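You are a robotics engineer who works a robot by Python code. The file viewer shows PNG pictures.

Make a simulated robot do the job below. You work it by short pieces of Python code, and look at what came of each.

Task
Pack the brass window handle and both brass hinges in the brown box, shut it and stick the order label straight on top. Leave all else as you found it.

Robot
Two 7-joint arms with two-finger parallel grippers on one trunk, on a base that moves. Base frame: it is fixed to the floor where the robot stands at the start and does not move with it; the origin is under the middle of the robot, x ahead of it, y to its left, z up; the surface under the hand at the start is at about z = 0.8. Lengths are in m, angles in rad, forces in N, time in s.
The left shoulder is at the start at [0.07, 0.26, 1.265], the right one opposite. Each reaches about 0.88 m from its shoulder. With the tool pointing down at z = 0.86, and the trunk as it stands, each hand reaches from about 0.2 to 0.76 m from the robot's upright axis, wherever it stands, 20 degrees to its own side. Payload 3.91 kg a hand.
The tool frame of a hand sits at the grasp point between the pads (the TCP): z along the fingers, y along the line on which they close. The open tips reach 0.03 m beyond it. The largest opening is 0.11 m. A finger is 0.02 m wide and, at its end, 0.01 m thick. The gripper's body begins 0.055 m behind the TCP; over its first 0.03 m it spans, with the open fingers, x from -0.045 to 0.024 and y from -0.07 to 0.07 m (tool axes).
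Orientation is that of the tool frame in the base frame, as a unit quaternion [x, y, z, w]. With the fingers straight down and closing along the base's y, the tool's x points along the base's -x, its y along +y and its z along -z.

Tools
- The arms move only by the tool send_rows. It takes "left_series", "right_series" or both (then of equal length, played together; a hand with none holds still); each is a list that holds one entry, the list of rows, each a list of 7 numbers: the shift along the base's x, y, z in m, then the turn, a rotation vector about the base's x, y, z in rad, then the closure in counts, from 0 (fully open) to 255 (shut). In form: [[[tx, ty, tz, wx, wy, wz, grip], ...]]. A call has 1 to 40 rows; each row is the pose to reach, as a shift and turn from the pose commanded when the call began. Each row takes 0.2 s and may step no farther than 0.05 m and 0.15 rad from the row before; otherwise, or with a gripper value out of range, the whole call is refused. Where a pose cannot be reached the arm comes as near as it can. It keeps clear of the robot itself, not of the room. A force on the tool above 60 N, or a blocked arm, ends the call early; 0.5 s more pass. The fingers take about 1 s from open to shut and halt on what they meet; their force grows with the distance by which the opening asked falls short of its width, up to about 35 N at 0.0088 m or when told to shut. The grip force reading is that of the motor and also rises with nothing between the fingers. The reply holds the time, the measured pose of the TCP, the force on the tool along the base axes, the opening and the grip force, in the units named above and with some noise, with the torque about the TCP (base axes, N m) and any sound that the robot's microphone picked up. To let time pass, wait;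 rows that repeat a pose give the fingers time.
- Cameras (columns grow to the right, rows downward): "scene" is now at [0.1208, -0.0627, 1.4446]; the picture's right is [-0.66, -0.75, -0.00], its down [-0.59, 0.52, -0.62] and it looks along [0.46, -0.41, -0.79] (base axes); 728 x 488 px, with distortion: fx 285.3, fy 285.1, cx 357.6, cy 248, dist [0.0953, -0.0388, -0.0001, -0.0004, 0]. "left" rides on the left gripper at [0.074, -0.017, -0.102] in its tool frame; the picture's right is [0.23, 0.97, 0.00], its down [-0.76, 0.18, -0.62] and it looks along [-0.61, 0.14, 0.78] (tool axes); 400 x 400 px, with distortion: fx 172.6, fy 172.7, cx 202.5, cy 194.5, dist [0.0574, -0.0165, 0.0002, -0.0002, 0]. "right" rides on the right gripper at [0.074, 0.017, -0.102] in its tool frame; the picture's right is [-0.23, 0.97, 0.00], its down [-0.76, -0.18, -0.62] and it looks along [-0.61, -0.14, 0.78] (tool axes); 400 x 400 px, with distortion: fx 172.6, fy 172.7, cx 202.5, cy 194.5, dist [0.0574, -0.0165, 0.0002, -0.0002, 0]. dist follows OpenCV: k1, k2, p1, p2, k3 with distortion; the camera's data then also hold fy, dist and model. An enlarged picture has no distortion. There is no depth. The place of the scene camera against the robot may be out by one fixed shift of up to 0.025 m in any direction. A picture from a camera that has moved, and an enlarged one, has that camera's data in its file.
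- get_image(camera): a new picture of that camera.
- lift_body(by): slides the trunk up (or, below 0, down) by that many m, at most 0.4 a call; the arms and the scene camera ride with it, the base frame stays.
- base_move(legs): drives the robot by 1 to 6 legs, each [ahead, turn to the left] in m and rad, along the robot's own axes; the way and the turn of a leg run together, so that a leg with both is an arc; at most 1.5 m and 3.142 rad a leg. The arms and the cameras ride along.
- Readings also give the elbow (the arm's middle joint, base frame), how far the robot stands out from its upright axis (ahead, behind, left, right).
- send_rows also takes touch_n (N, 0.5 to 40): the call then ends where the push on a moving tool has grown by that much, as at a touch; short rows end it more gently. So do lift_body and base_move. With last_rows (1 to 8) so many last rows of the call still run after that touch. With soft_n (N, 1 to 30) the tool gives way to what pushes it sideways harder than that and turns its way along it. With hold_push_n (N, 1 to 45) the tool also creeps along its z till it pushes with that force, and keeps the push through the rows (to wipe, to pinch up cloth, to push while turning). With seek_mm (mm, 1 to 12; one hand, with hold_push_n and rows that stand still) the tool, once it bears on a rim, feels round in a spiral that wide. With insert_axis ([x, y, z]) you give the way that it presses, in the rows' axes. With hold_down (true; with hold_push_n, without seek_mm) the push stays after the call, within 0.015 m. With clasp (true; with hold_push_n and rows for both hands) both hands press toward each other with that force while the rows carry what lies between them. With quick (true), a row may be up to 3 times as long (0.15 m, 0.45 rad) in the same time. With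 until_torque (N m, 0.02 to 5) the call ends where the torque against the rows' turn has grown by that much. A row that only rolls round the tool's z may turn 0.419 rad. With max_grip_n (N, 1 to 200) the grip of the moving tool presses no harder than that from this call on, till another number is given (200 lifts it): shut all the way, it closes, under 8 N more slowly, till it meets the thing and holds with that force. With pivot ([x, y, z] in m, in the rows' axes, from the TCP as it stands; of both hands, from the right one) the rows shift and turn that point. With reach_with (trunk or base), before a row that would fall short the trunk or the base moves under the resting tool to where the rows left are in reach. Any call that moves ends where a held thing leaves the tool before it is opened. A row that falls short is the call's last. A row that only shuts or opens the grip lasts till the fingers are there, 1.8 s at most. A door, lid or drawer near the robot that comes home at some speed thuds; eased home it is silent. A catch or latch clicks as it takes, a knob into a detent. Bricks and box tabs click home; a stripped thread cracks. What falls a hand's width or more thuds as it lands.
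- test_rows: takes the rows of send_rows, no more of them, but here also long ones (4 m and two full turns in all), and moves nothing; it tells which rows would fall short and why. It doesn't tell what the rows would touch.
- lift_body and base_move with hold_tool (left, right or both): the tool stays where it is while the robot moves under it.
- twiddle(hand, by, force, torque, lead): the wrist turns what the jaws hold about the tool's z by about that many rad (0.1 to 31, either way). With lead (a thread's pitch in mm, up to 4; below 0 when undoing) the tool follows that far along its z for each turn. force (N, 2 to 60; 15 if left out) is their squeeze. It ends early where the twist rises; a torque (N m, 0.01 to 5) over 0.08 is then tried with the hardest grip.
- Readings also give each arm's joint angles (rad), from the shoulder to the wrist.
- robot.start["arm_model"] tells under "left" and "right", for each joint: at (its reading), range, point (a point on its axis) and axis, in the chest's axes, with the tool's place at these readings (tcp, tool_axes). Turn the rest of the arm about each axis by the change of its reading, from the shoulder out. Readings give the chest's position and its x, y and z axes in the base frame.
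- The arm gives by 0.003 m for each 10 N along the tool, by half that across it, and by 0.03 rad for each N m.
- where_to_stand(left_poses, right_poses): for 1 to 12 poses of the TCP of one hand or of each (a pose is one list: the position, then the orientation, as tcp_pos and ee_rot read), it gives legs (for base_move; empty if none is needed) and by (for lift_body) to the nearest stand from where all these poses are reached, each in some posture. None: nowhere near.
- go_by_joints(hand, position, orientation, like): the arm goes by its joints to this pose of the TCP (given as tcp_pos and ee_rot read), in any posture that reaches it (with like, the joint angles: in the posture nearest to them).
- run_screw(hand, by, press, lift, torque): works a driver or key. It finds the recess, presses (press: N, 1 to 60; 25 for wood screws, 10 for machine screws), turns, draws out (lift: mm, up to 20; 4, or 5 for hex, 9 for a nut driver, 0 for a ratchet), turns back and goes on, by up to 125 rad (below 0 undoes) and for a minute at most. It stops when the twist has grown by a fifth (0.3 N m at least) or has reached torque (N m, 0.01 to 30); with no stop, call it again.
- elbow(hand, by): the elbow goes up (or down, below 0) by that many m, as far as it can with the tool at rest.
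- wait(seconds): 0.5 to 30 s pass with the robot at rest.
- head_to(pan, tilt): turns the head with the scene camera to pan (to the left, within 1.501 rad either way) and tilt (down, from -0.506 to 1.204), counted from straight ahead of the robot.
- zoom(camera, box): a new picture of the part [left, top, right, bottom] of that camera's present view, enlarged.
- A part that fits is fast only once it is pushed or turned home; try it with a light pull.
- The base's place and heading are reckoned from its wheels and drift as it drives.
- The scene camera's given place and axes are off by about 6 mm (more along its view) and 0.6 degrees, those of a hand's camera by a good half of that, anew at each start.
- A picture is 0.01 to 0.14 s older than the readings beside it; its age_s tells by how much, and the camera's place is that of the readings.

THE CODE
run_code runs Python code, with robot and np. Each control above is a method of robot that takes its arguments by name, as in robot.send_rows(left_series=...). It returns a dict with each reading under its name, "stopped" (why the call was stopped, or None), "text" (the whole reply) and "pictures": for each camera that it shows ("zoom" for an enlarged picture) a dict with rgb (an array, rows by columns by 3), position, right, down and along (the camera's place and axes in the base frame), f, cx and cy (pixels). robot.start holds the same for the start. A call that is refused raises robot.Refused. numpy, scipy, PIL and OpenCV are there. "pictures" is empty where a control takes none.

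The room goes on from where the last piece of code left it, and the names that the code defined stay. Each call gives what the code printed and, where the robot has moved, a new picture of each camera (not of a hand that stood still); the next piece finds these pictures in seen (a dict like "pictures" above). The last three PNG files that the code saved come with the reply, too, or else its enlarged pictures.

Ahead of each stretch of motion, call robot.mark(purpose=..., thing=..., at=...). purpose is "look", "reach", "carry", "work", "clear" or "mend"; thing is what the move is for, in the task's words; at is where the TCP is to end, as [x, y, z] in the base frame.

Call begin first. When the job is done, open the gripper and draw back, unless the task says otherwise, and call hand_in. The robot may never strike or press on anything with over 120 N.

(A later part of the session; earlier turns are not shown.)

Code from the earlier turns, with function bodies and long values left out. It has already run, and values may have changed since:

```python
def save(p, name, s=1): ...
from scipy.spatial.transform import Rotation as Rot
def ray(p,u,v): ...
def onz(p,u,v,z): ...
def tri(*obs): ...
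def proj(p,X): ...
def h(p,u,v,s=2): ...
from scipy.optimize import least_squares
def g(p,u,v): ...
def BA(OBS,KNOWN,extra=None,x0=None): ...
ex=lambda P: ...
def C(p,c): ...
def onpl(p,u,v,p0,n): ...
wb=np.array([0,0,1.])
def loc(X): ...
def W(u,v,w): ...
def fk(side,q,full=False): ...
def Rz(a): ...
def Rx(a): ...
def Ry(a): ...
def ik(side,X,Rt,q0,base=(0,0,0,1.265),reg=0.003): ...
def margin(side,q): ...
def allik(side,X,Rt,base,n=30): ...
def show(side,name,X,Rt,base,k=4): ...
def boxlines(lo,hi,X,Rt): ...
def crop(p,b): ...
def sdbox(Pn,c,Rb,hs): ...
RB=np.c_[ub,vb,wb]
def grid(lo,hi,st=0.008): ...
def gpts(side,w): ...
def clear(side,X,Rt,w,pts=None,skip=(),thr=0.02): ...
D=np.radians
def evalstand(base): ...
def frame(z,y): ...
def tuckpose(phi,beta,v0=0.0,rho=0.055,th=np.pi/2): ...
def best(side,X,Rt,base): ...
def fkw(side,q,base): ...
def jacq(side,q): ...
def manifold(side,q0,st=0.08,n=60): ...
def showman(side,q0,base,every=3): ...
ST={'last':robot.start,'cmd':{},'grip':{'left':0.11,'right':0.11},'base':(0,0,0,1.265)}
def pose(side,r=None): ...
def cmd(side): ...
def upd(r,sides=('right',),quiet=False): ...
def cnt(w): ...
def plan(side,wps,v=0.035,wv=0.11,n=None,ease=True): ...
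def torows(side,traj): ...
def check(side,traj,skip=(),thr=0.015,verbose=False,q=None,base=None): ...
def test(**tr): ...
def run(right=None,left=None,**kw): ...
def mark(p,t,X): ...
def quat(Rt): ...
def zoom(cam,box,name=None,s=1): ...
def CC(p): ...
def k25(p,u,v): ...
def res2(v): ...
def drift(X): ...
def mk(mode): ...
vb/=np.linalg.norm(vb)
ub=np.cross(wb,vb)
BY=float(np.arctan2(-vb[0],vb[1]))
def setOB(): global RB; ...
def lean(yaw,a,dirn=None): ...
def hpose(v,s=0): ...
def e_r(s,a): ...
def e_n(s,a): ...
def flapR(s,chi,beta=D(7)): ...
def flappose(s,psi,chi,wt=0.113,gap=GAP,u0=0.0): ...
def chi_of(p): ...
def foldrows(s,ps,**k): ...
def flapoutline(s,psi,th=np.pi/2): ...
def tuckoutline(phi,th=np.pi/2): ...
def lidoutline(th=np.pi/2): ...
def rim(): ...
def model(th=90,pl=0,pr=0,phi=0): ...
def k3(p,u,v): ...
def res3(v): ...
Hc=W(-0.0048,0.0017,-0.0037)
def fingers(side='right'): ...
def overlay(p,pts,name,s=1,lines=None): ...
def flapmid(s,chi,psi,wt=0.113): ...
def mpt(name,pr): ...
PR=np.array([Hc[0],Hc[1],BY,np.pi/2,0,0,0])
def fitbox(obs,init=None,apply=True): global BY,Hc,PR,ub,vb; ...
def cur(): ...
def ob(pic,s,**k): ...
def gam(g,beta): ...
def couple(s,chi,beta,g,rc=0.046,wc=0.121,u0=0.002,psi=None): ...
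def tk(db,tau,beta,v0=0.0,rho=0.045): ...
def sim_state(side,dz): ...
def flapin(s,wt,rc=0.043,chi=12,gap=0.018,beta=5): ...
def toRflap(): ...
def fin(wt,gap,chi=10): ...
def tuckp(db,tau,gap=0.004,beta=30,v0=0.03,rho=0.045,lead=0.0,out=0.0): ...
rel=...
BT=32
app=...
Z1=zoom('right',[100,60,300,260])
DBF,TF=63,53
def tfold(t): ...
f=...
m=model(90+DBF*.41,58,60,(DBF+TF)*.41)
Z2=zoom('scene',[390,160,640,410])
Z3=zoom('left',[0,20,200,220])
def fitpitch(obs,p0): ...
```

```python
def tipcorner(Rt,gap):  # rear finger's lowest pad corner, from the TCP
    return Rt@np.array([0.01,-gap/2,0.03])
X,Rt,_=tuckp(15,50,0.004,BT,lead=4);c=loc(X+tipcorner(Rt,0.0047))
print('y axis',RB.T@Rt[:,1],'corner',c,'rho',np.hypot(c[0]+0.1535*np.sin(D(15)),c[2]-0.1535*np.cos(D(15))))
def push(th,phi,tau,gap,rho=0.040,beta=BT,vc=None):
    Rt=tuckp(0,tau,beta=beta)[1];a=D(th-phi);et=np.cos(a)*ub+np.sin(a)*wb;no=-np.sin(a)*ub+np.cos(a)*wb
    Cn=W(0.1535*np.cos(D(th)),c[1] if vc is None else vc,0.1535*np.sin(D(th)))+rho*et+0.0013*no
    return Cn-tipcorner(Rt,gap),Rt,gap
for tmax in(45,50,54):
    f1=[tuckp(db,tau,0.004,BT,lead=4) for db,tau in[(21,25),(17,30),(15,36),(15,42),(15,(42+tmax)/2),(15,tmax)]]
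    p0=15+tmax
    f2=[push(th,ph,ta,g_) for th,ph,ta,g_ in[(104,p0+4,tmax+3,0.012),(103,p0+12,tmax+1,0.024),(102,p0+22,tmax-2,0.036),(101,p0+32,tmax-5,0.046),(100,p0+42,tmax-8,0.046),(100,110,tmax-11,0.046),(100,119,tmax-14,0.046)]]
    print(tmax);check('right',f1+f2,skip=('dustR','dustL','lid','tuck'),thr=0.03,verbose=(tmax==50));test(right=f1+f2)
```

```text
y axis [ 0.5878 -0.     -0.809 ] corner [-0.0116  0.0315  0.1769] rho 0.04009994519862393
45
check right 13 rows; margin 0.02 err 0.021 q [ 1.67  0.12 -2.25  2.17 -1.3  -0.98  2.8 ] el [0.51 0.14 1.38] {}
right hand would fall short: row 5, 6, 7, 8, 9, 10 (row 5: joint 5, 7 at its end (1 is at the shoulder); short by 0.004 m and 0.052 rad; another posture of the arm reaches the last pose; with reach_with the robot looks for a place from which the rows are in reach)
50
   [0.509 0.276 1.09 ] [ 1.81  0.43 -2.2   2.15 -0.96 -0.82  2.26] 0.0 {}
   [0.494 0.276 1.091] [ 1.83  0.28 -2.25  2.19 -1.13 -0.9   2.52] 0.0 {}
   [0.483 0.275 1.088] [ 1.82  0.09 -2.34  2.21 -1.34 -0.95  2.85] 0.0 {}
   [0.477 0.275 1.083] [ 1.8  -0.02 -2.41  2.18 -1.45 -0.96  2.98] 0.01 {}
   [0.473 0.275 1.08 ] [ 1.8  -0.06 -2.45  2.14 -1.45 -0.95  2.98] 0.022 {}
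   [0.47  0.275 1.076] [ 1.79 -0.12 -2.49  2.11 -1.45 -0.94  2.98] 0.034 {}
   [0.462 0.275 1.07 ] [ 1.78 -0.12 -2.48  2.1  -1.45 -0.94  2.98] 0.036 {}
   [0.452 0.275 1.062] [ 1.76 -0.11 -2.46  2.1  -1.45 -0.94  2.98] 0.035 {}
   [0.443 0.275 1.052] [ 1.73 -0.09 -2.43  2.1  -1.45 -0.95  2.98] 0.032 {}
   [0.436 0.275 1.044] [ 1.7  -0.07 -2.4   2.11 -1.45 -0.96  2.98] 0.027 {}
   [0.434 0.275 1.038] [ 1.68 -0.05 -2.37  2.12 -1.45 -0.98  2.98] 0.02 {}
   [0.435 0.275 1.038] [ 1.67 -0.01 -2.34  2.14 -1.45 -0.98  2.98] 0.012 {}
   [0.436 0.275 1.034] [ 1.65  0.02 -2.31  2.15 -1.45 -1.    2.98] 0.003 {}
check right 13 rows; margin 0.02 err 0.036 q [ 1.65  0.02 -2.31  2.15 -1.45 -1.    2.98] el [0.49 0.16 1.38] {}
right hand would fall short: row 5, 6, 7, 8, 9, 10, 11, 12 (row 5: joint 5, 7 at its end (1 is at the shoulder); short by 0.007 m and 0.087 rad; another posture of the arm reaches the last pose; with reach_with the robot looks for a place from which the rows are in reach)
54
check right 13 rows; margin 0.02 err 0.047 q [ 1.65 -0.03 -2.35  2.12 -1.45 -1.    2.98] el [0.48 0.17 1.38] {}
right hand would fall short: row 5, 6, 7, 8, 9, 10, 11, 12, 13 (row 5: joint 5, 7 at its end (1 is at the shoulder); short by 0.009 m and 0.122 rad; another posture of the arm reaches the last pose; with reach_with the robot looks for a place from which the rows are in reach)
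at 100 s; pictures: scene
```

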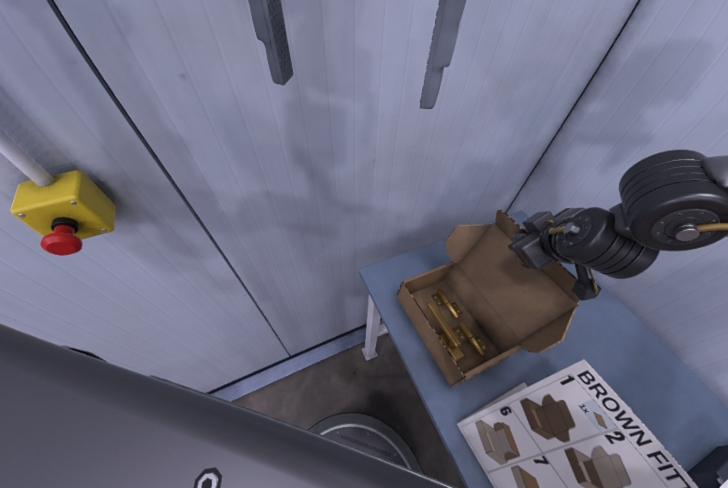

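```python
for bf in(38,44,50,56):
  for tmax in(55,70,85):
    taus=np.arange(26,tmax+1,4.9)
    f1=[tuckp(np.interp(t,[22,32],[24,15]),t,0.004,np.interp(t,[22,45],[32,bf]),lead=4) for t in taus]
    print('beta',bf,'tau',tmax,end=' ');check('right',f1,skip=('dustR','dustL','lid','tuck'),thr=0.03);test(right=f1)
```

```text
beta 38 tau 55 check right 7 rows; margin 0.02 err 0.051 q [ 1.77 -0.12 -2.55  2.09 -1.45 -1.08  2.97] el [0.45 0.19 1.41] {}
right hand would fall short: row 5, 6, 7 (row 5: joint 5, 7 at its end (1 is at the shoulder); short by 0.006 m and 0.087 rad; another posture of the arm reaches the last pose; with reach_with the robot looks for a place from which the rows are in reach)
beta 38 tau 70 check right 10 rows; margin 0.02 err 0.098 q [ 1.63 -0.06 -2.55  1.91 -1.45 -1.27  2.7 ] el [0.47 0.18 1.36] {}
right hand would fall short: row 5, 6, 7, 8, 9, 10 (row 5: joint 5, 7 at its end (1 is at the shoulder); short by 0.006 m and 0.087 rad; another posture of the arm reaches the last pose; with reach_with the robot looks for a place from which the rows are in reach)
beta 38 tau 85 check right 13 rows; margin 0.02 err 0.098 q [ 1.43  0.13 -2.55  1.95 -0.12 -1.99  1.11] el [0.52 0.12 1.29] {}
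right hand would fall short: row 5, 6, 7, 8, 9, 10, 11, 12, 13 (row 5: joint 5, 7 at its end (1 is at the shoulder); short by 0.006 m and 0.087 rad; another posture of the arm reaches the last pose; with reach_with the robot looks for a place from which the rows are in reach)
beta 44 tau 55 check right 7 rows; margin 0.02 err 0.047 q [ 1.71 -0.02 -2.55  2.1  -1.45 -1.32  2.9 ] el [0.48 0.17 1.39] {}
right hand would fall short: row 5, 6, 7 (row 5: joint 5, 7 at its end (1 is at the shoulder); short by 0.006 m and 0.087 rad; another posture of the arm reaches the last pose; with reach_with the robot looks for a place from which the rows are in reach)
beta 44 tau 70 check right 10 rows; margin 0.02 err 0.047 q [ 1.23  0.4  -2.    2.1  -0.89 -1.94  1.47] el [0.56 0.04 1.24] {}
right hand would fall short: row 5, 6, 7, 8, 9, 10 (row 5: joint 5, 7 at its end (1 is at the shoulder); short by 0.006 m and 0.087 rad; another posture of the arm reaches the last pose; with reach_with the robot looks for a place from which the rows are in reach)
beta 44 tau 85 check right 13 rows; margin 0.02 err 0.047 q [ 1.44  0.14 -2.55  1.97 -0.32 -1.99  1.29] el [0.52 0.12 1.29] {}
right hand would fall short: row 5, 6, 7, 8, 9, 10, 11, 12, 13 (row 5: joint 5, 7 at its end (1 is at the shoulder); short by 0.006 m and 0.087 rad; another posture of the arm reaches the last pose; with reach_with the robot looks for a place from which the rows are in reach)
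beta 50 tau 55 check right 7 rows; margin 0.21 err 0.000 q [ 1.49  0.38 -2.21  2.19 -0.93 -1.67  1.89] el [0.57 0.06 1.32] {}
every row is in reach
beta 50 tau 70 check right 10 rows; margin 0.10 err 0.000 q [ 1.37  0.33 -2.21  2.1  -0.92 -1.91  1.69] el [0.56 0.06 1.27] {}
every row is in reach
beta 50 tau 85 check right 13 rows; margin 0.02 err 0.015 q [ 1.45  0.14 -2.55  1.98 -0.55 -1.99  1.49] el [0.52 0.12 1.29] {}
every row is in reach
beta 56 tau 55 check right 7 rows; margin 0.02 err 0.001 q [ 0.93  0.59 -1.99  2.15  1.45 -0.94 -0.76] el [ 0.55 -0.07  1.16] {'fore/sheet': -0.018}
right hand would fall short: row 4 (row 4: the arm can't take that pose from this posture; short by 0.005 m and 0.105 rad; another posture of the arm reaches the last pose; with reach_with the robot looks for a place from which the rows are in reach)
beta 56 tau 70 check right 10 rows; margin 0.02 err 0.001 q [ 0.7   0.55 -1.79  2.06  1.45 -0.72 -1.11] el [ 0.51 -0.09  1.1 ] {'fore/sheet': -0.046, 'elbow/sheet': -0.01, 'upper/sheet': 0.012}
right hand would fall short: row 4 (row 4: the arm can't take that pose from this posture; short by 0.005 m and 0.105 rad; another posture of the arm reaches the last pose; with reach_with the robot looks for a place from which the rows are in reach)
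beta 56 tau 85 check right 13 rows; margin 0.02 err 0.001 q [ 0.61  0.51 -1.76  1.93  1.45 -0.51 -1.26] el [ 0.49 -0.09  1.08] {'fore/sheet': -0.062, 'elbow/sheet': -0.041, 'upper/sheet': -0.019, 'wrist/sheet': 0.026}
right hand would fall short: row 4 (row 4: the arm can't take that pose from this posture; short by 0.005 m and 0.105 rad; another posture of the arm reaches the last pose; with reach_with the robot looks for a place from which the rows are in reach)
at 100 s; pictures: scene
```

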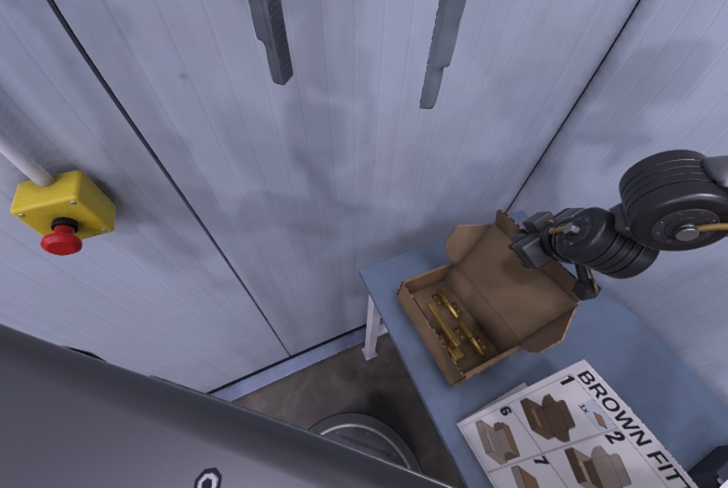

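```python
def palm(u,w,tilt,gap=0.11,v0=0.0):
    Rt=lean(BY+np.pi/2,D(tilt));return W(u,v0,w)-Rt@np.array([0,gap/2,-0.055]),Rt,gap
def edge(db,phi): return (-0.1535*np.sin(D(db))+0.077*np.sin(D(phi-db)),0.1535*np.cos(D(db))+0.077*np.cos(D(phi-db)))
ST['cmd']['right']=tfold(0.41)[:2]
A=[tfold(t) for t in(0.34,0.25,0.15,0.06)]+[tuckp(0,0,0.012,BT)]
sv=(dict(ST['cmd']),dict(ST['grip']));ST['cmd']['right']=A[-1][:2];ST['grip']['right']=0.012
X1,R1,_=tuckp(0,0,0.06,16,v0=0.015,rho=0.04)
A2=plan('right',[(X1-0.016*ub,R1,0.07),palm(0.005,0.243,0)],v=0.02,wv=0.09)
ST['cmd'],ST['grip']=sv
press=[palm(edge(db,ph)[0]+0.011,edge(db,ph)[1],tl) for db,ph,tl in[(8,20,8),(10,40,9),(10,60,11),(10,80,14),(10,100,18),(10,118,22)]]
q=check('right',A+A2,skip=('dustR','dustL','lid','tuck'),thr=0.02);check('right',press,q=q,skip=('dustR','dustL','lid','tuck'),thr=0.02,verbose=True)
print([(round(float(loc(X+Rt@[0,w/2,0.03])[0]),3),round(w,3)) for X,Rt,w in A2])
test(right=A+A2+press)
```

```text
check right 14 rows; margin 0.37 err 0.000 q [ 1.85  0.4  -2.2   1.68 -1.03  0.2   2.06] el [0.57 0.04 1.45] {}
   [0.541 0.252 1.064] [ 1.85  0.36 -2.23  1.72 -1.06  0.06  2.13] 0.0 {}
   [0.525 0.252 1.055] [ 1.83  0.33 -2.22  1.76 -1.07  0.02  2.19] 0.0 {}
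   [0.506 0.252 1.04 ] [ 1.81  0.29 -2.23  1.8  -1.08 -0.05  2.28] 0.0 {}
   [0.495 0.251 1.021] [ 1.77  0.24 -2.24  1.81 -1.09 -0.13  2.34] 0.0 {}
   [0.493 0.251 0.999] [ 1.72  0.18 -2.28  1.8  -1.11 -0.21  2.4 ] 0.0 {}
   [0.499 0.251 0.98 ] [ 1.68  0.14 -2.31  1.76 -1.12 -0.28  2.43] 0.0 {}
check right 6 rows; margin 0.25 err 0.000 q [ 1.68  0.14 -2.31  1.76 -1.12 -0.28  2.43] el [0.52 0.13 1.39] {}
[(0.008, np.float64(0.018)), (0.013, np.float64(0.032)), (0.017, np.float64(0.048)), (0.019, np.float64(0.063)), (0.019, np.float64(0.077)), (0.017, np.float64(0.089)), (0.012, np.float64(0.1)), (0.008, np.float64(0.107)), (0.005, np.float64(0.11))]
every row is in reach
at 100 s; pictures: scene
```

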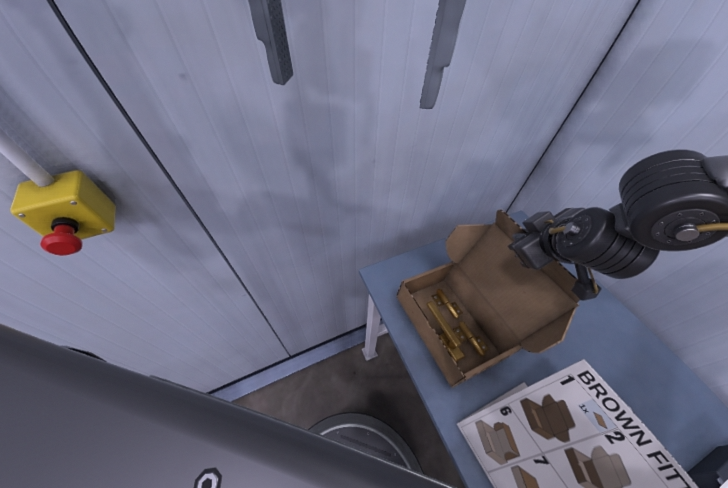

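```python
mark('mend','tuck flap of the brown box',palm(0.005,0.243,0)[0])
run(right=A+A2)
Z1=zoom('right',[100,60,340,280]);overlay(CC(Z1),None,'z1.png',2,model(90,60,60,0)+fingers())
Z2=zoom('scene',[390,160,640,410]);overlay(CC(Z2),None,'z2.png',2,model(90,60,60,0)+fingers())
Z3=zoom('left',[0,20,200,220]);overlay(CC(Z3),None,'z3.png',2.5,model(90,60,60,0)+fingers())
```

```text
t 103.5 stopped: None base [ 0.003 -0.     0.82   1.366]
  right [0.5347 0.2522 1.0722] loc [-0.0497  0.0003  0.1889] w 0.1098 gf 0.0 F [0.6, -0.5, 0.7] M [-0.04, 0.01, 0.05] 
   q [1.85, 0.405, -2.194, 1.677, -1.035, 0.204, 2.054] el [0.5703, 0.0409, 1.4469]
  >> right joints allow a turn about the tool's z of: [1.047, -5.061]
  err [-0.0003  0.0003  0.0009] [0.001 0.004 0.001]
at 104 s; pictures: scene, right, z1.png, z2.png, z3.png
```

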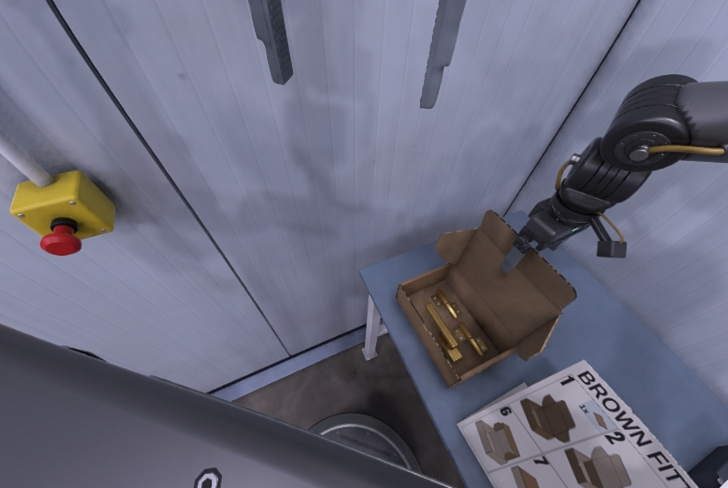

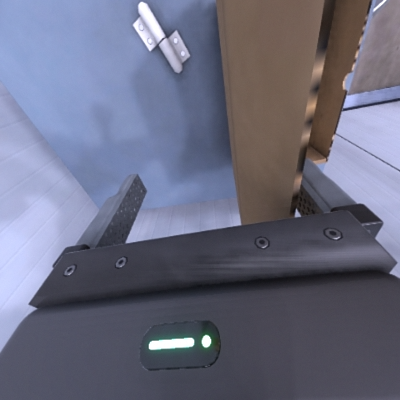

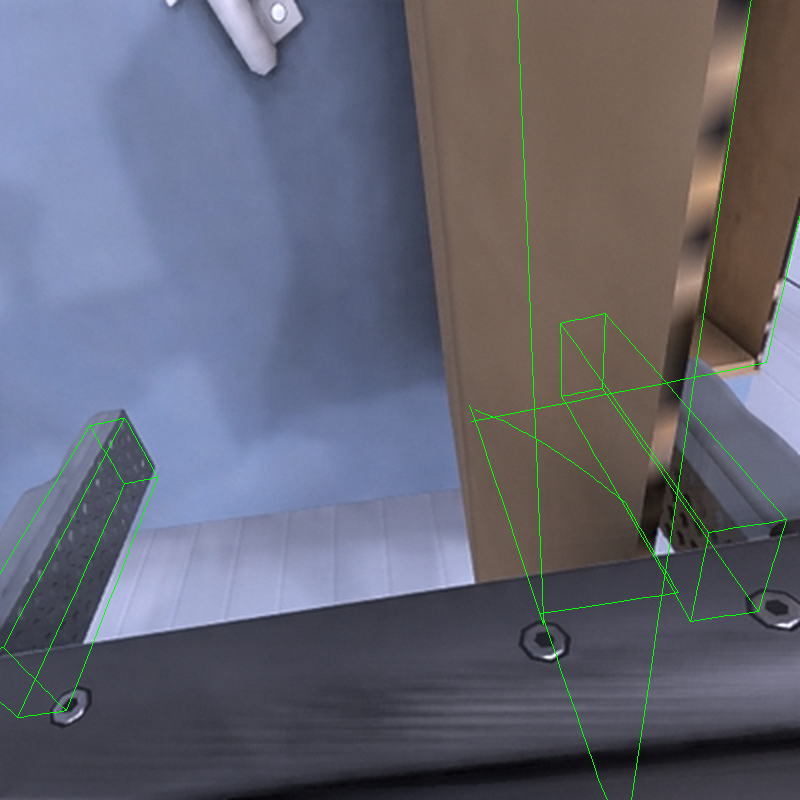

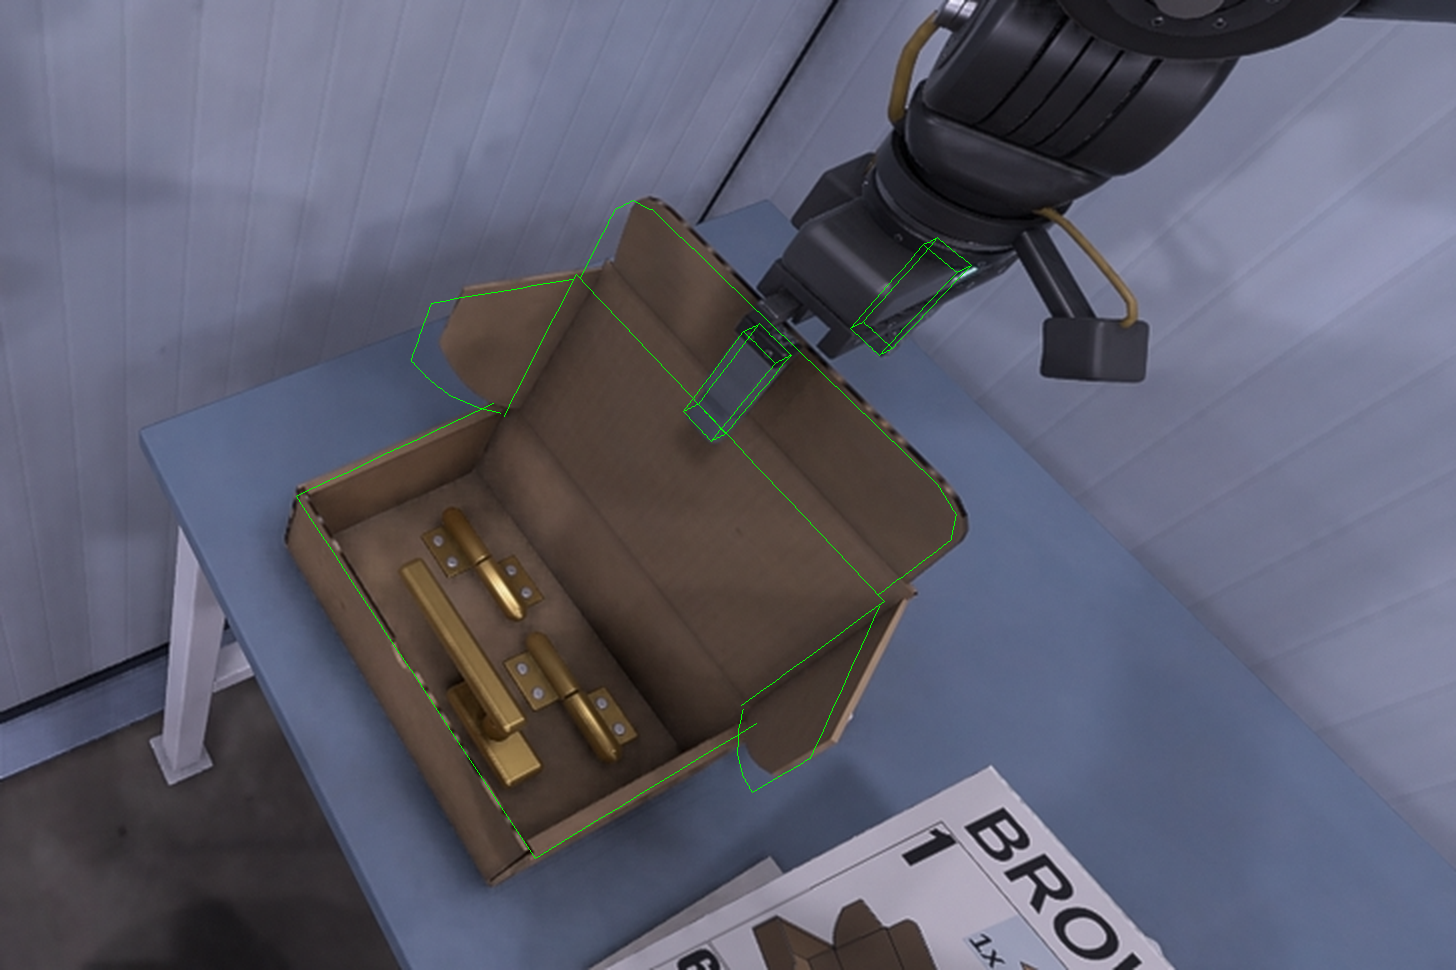

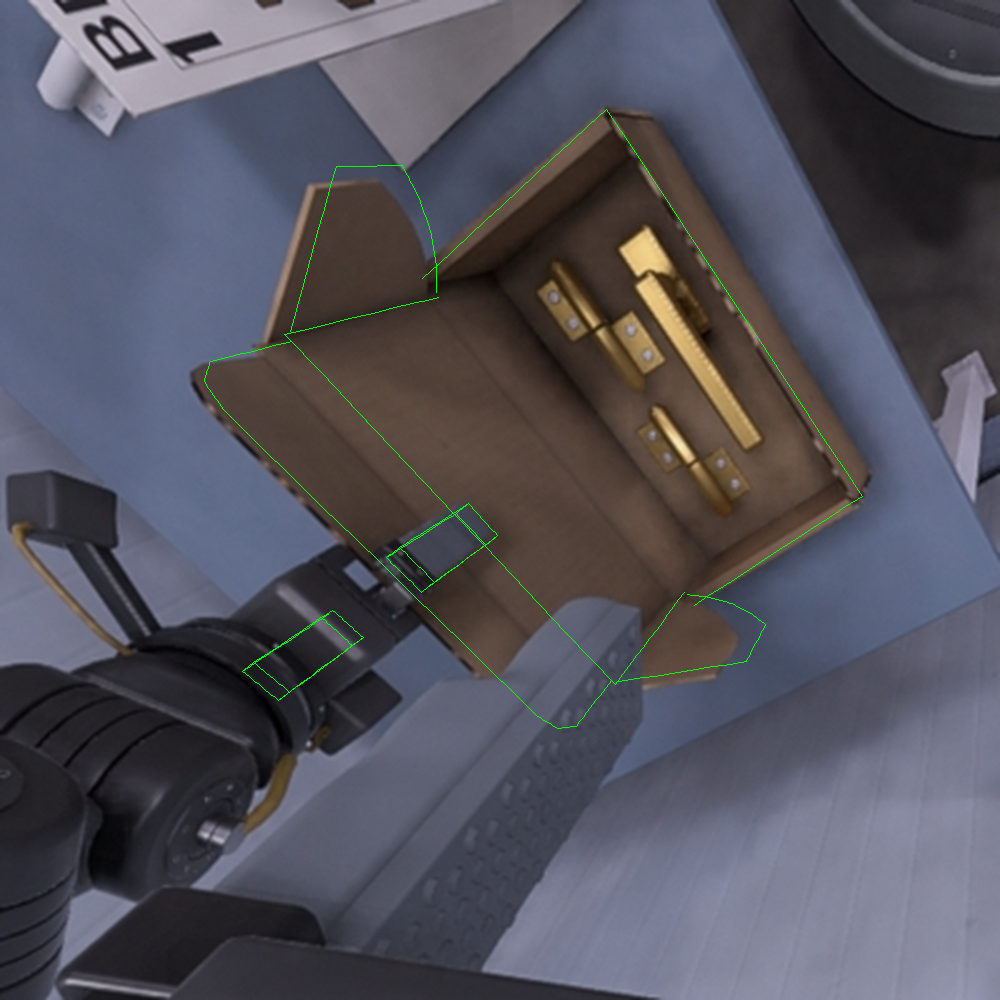

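```python
fitbox(ob(Z2,2,s1=(437,541),s2=(452,563),s3=(511,569),s4=(526,593),s5=(522,669),s8=(619,729),FRbot=(491,884),FLtop=(297,488),FRtop=(532,858),lidR=(916,593),lidL=(606,262),Rtip=(834,742),Rlow=(774,774),Ltip=(463,288),Llow=(441,344),tuckL=(652,197),tuckRs=(967,535))+ob(Z3,2.5,s1=(734,483),s8=(554,297),s5=(631,331),FRtop=(605,108),FLtop=(864,499),lidR=(254,346),Rtip=(309,185),Rlow=(378,181),Llow=(738,637),Ltip=(716,678),tuckRs=(197,369)),dict(th=97,pl=60,pr=60,phi=15))
print(loc(mpt('tuckL',PR)))
z1=CC(Z1);print([loc(onpl(*h(z1,*uv),W(0,0,0.228),wb)) for uv in[(733,10),(690,280),(655,500)]])
X,Rt=pose('right');print('corner',loc(X+Rt@[0,0.055,-0.055]))
```

```text
shift [-0.0014 -0.0016] yaw -0.6 th 97.2 pl 62.1 pr 60.9 phi 17.6 res {'s1': 2.0, 's2': 0.9, 's3': 1.5, 's4': 0.6, 's5': 18.0, 's8': 2.1, 'FRbot': 2.2, 'FLtop': 3.3, 'FRtop': 2.1, 'lidR': 1.4, 'lidL': 0.8, 'Rtip': 1.0, 'Rlow': 6.6, 'Ltip': 1.0, 'Llow': 7.8, 'tuckL': 9.9, 'tuckRs': 0.8}
[-0.0055  0.088   0.228 ]
[array([-0.0007, -0.0677,  0.228 ]), array([-0.0009, -0.0455,  0.228 ]), array([-0.0012, -0.015 ,  0.228 ])]
corner [0.0065 0.0017 0.2441]
at 104 s; pictures: none, as the robot has not moved
```

```python
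def pp(db,ph,tl,du=0.010): e=edge(db,ph);return palm(e[0]+du,e[1],tl)
f=[palm(0.005,0.236,1),palm(0.005,0.229,2)]+[pp(*a) for a in[(8,24,3),(8,33,4),(8,42,6),(8,51,8),(8,60,10),(8,69,12),(8,78,14),(8,87,16)]]
mark('work','tuck flap of the brown box',pp(10,120,23)[0])
run(right=f,touch_n=12)
m=model(98,61,61,87)
Z1=zoom('right',[100,60,340,280]);overlay(CC(Z1),None,'z1.png',2,m+fingers())
Z2=zoom('scene',[390,160,640,410]);overlay(CC(Z2),None,'z2.png',2,m+fingers())
Z3=zoom('left',[0,20,200,220]);overlay(CC(Z3),None,'z3.png',2.5,m+fingers())
```

```text
t 107.3 stopped: None base [ 0.003 -0.     0.82   1.367]
  right [0.4898 0.2494 1.0165] loc [-0.0034 -0.0003  0.1332] w 0.1098 gf 0.1 F [-2.0, 2.2, 3.9] M [-0.13, 0.15, -0.15] 
   q [1.728, 0.229, -2.206, 1.819, -1.155, -0.182, 2.386] el [0.5363, 0.1019, 1.4099]
  >> right joints allow a turn about the tool's z of: [0.698, -5.411]
  err [-0.0004 -0.0003  0.0042] [0.001 0.001 0.003]
at 107 s; pictures: scene, right, z1.png, z2.png, z3.png
```

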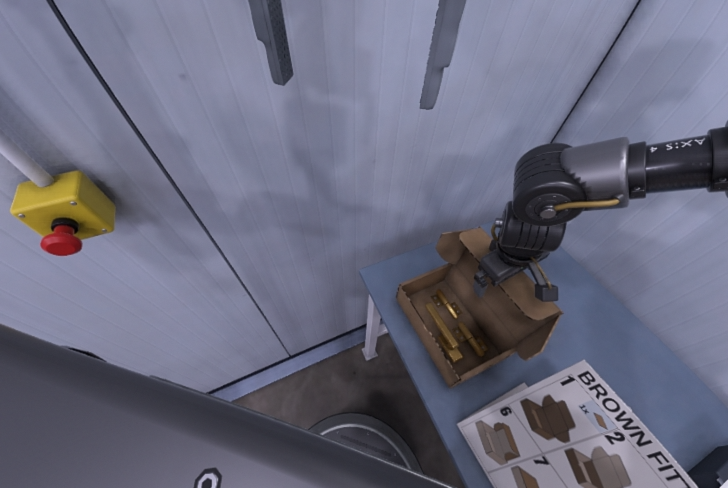

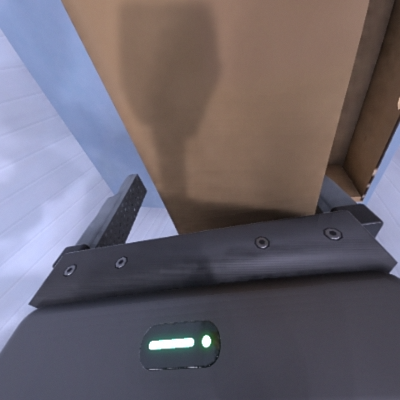

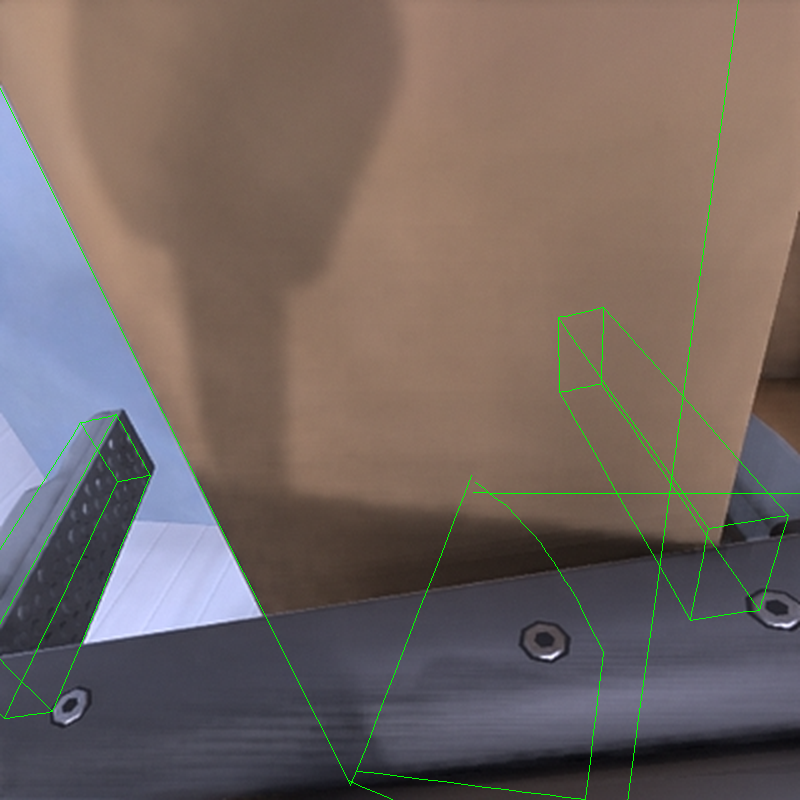

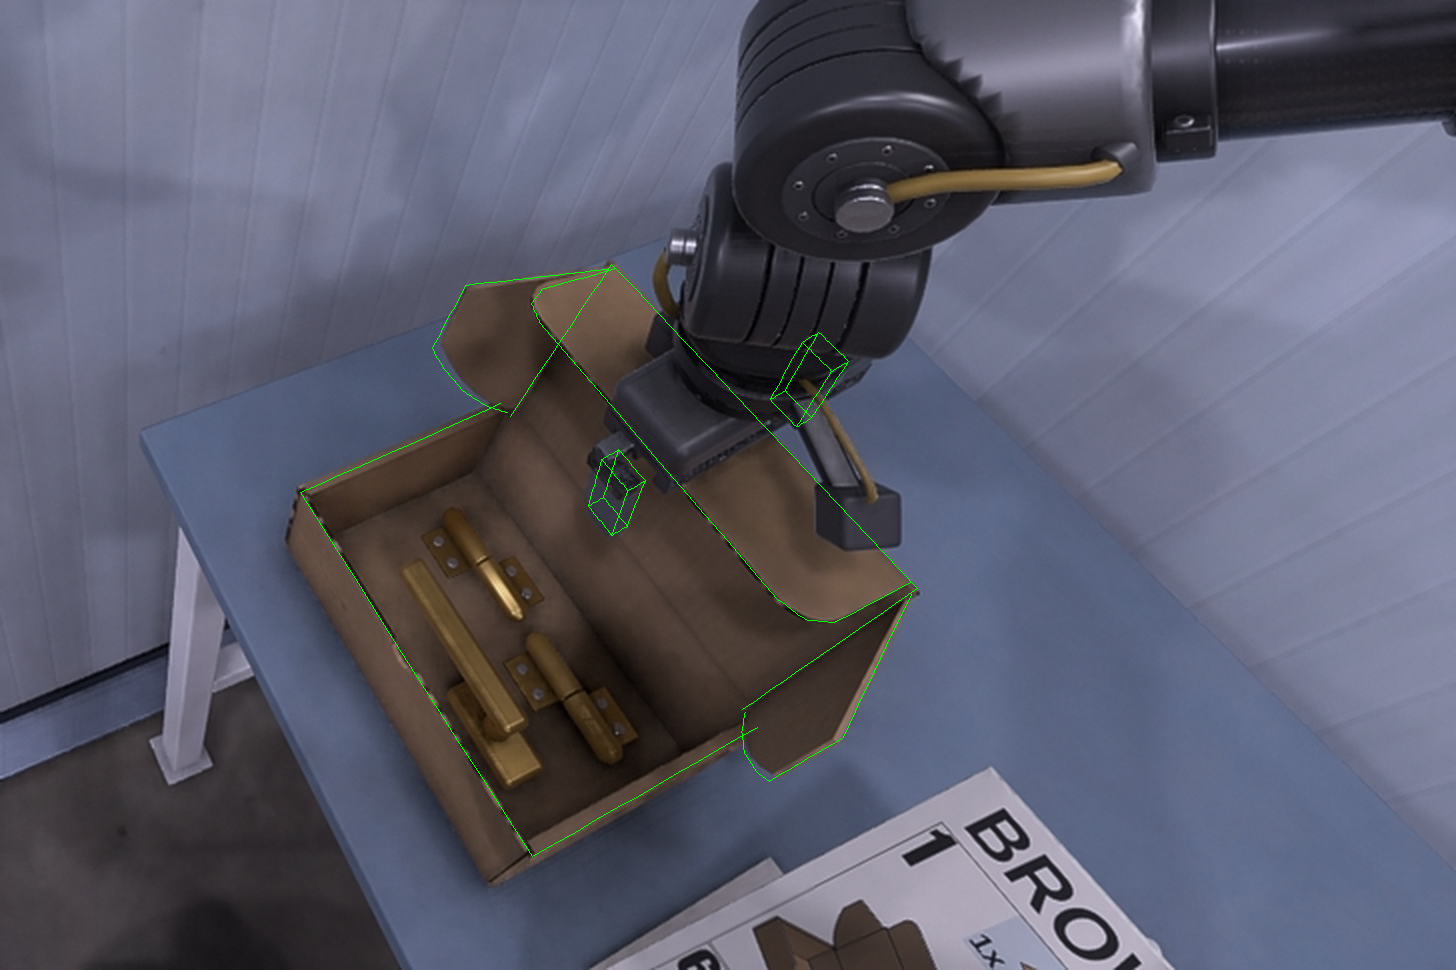

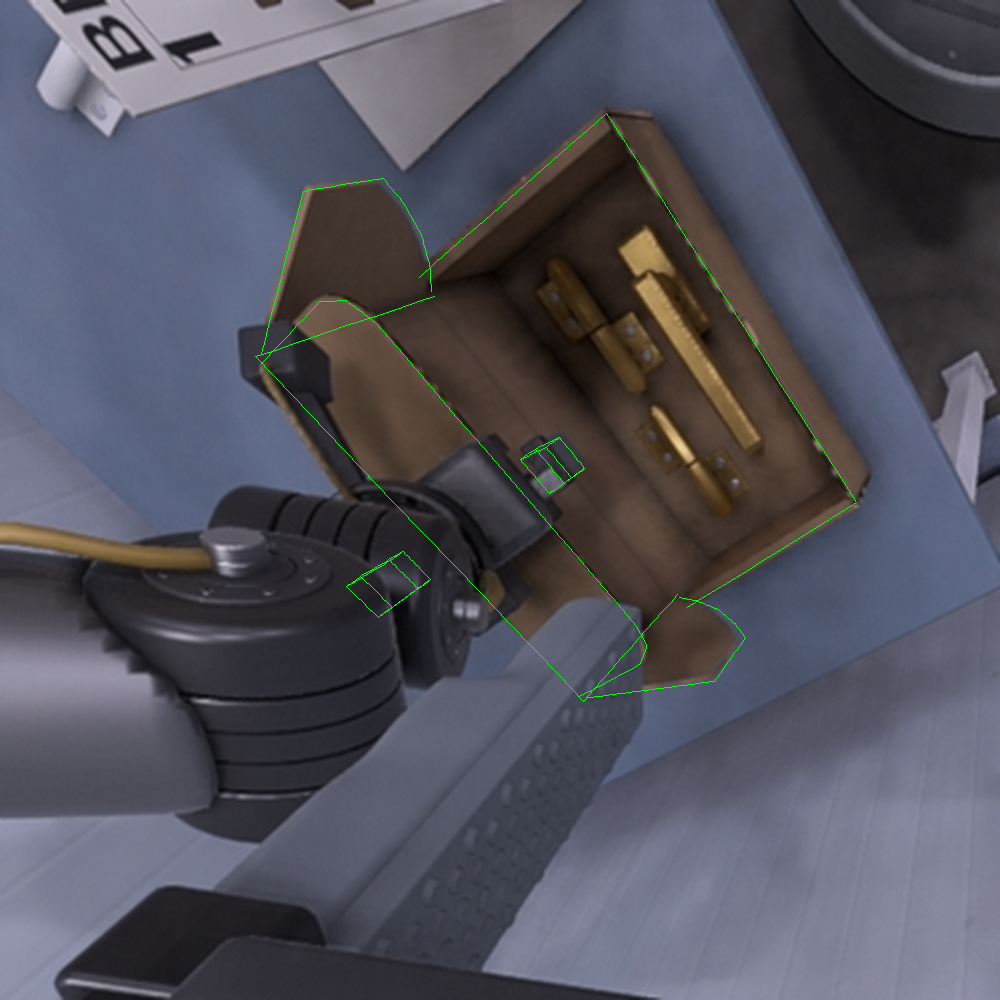

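```python
f=[pp(*a) for a in[(8,95,19),(8,103,22),(9,111,24),(9,118,26),(9,123,28)]]
back=[pp(*a) for a in[(8,112,23),(8,98,18),(7,84,13),(7,70,9),(7,58,6)]]
e=edge(7,58)
up=[palm(e[0]+0.022,e[1]+0.022,4),palm(e[0]+0.03,e[1]+0.055,2),palm(e[0]+0.035,e[1]+0.085,0),palm(e[0]+0.035,e[1]+0.10,0)]
check('right',f+back+up,skip=('dustR','dustL','lid','tuck'),thr=0.02);test(right=f+back+up)
run(right=f)
m=model(99,61,61,123)
Z2=zoom('scene',[390,160,640,410]);overlay(CC(Z2),None,'z2.png',2,m+fingers())
```

```text
check right 14 rows; margin 0.23 err 0.000 q [ 1.93  0.38 -2.04  1.89 -1.15  0.21  2.31] el [0.56 0.05 1.48] {}
every row is in reach
t 108.7 stopped: None base [ 0.003 -0.     0.82   1.367]
  right [0.5035 0.2488 0.9828] loc [-0.0171 -0.0008  0.0995] w 0.1098 gf 0.0 F [-2.0, 0.9, 1.4] M [-0.02, 0.1, -0.07] 
   q [1.649, 0.11, -2.295, 1.758, -1.237, -0.354, 2.501] el [0.5114, 0.1408, 1.3755]
  >> right joints allow a turn about the tool's z of: [0.524, -5.585]
  err [-0.001  -0.0008  0.0019] [0.001 0.003 0.006]
at 109 s; pictures: scene, right, z2.png
```

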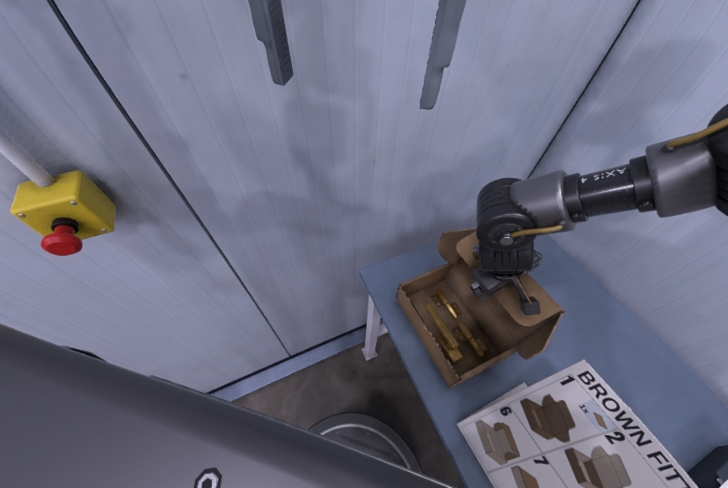

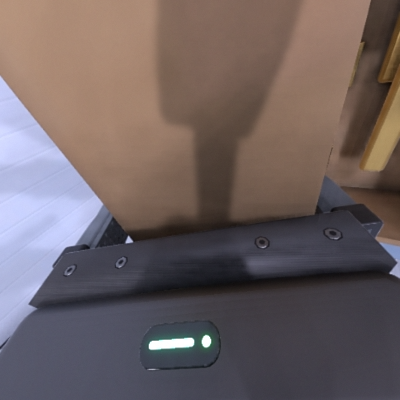

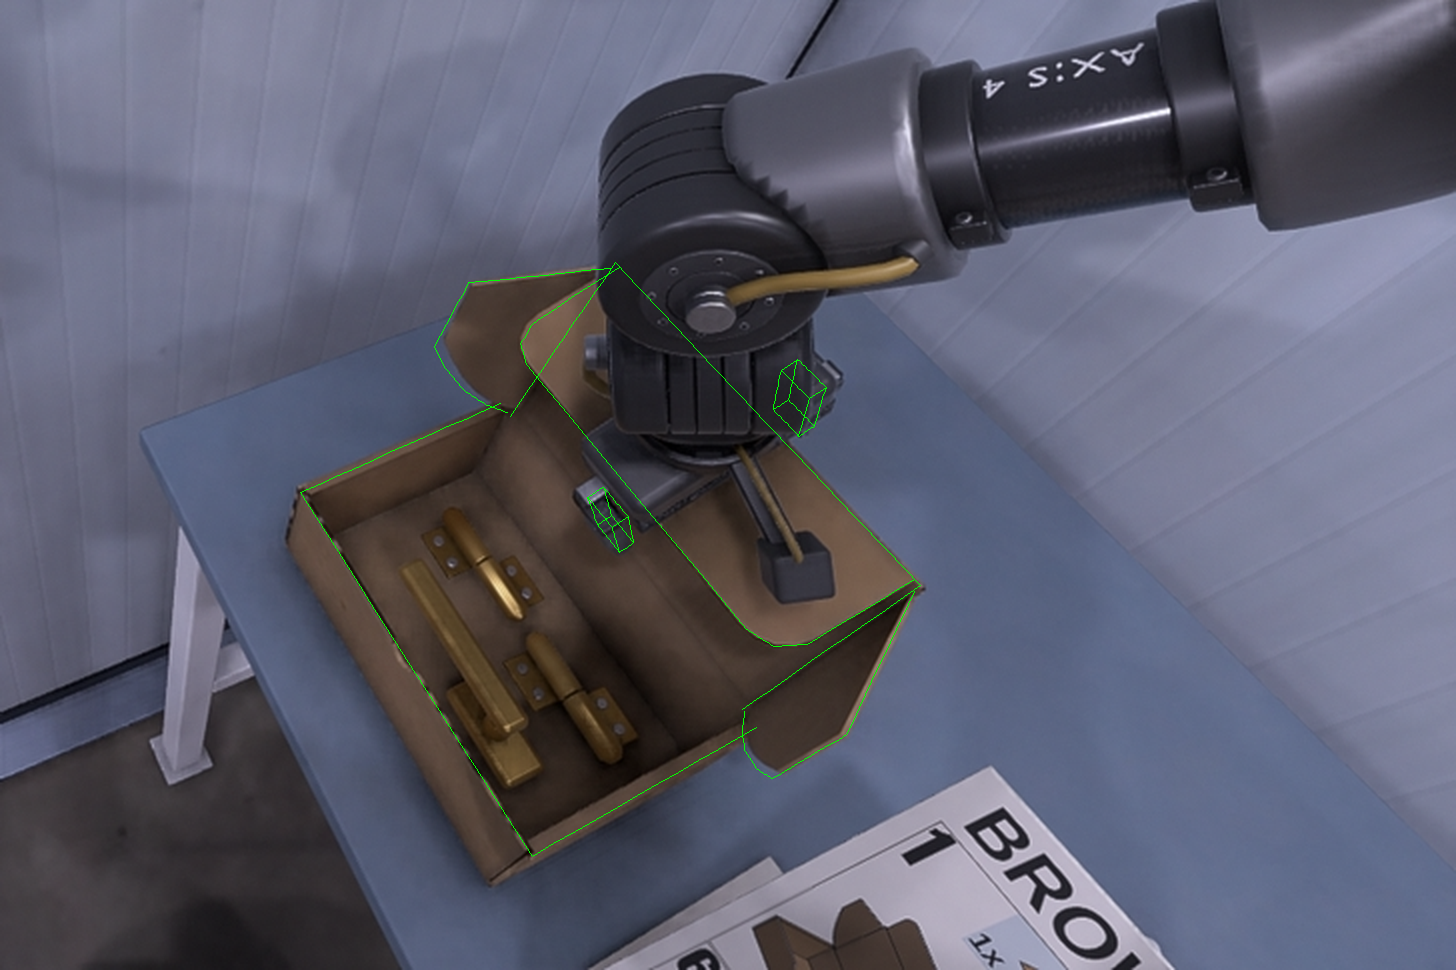

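```python
mark('clear','tuck flap of the brown box',up[-1][0])
run(right=back+up)
m=model(97,61,61,60)
Z2=zoom('scene',[390,160,640,410]);overlay(CC(Z2),None,'z2.png',2,m+fingers())
Z3=zoom('left',[0,20,200,220]);overlay(CC(Z3),None,'z3.png',2.5,m+fingers())
Z1=zoom('right',[100,0,400,280]);overlay(CC(Z1),None,'z1.png',2,m+fingers())
```

```text
t 111.1 stopped: None base [ 0.003 -0.     0.82   1.369]
  right [0.4627 0.25   1.1303] loc [0.0237 0.     0.247 ] w 0.1098 gf 0.0 F [-0.4, 0.0, 0.1] M [0.01, -0.01, -0.01] 
   q [1.918, 0.379, -2.023, 1.89, -1.166, 0.208, 2.306] el [0.555, 0.0481, 1.4819]
  >> right joints allow a turn about the tool's z of: [0.698, -5.411]
  err [-0.0026  0.0001  0.0012] [ 0.003 -0.     0.003]
at 111 s; pictures: scene, right, z2.png, z3.png, z1.png
```

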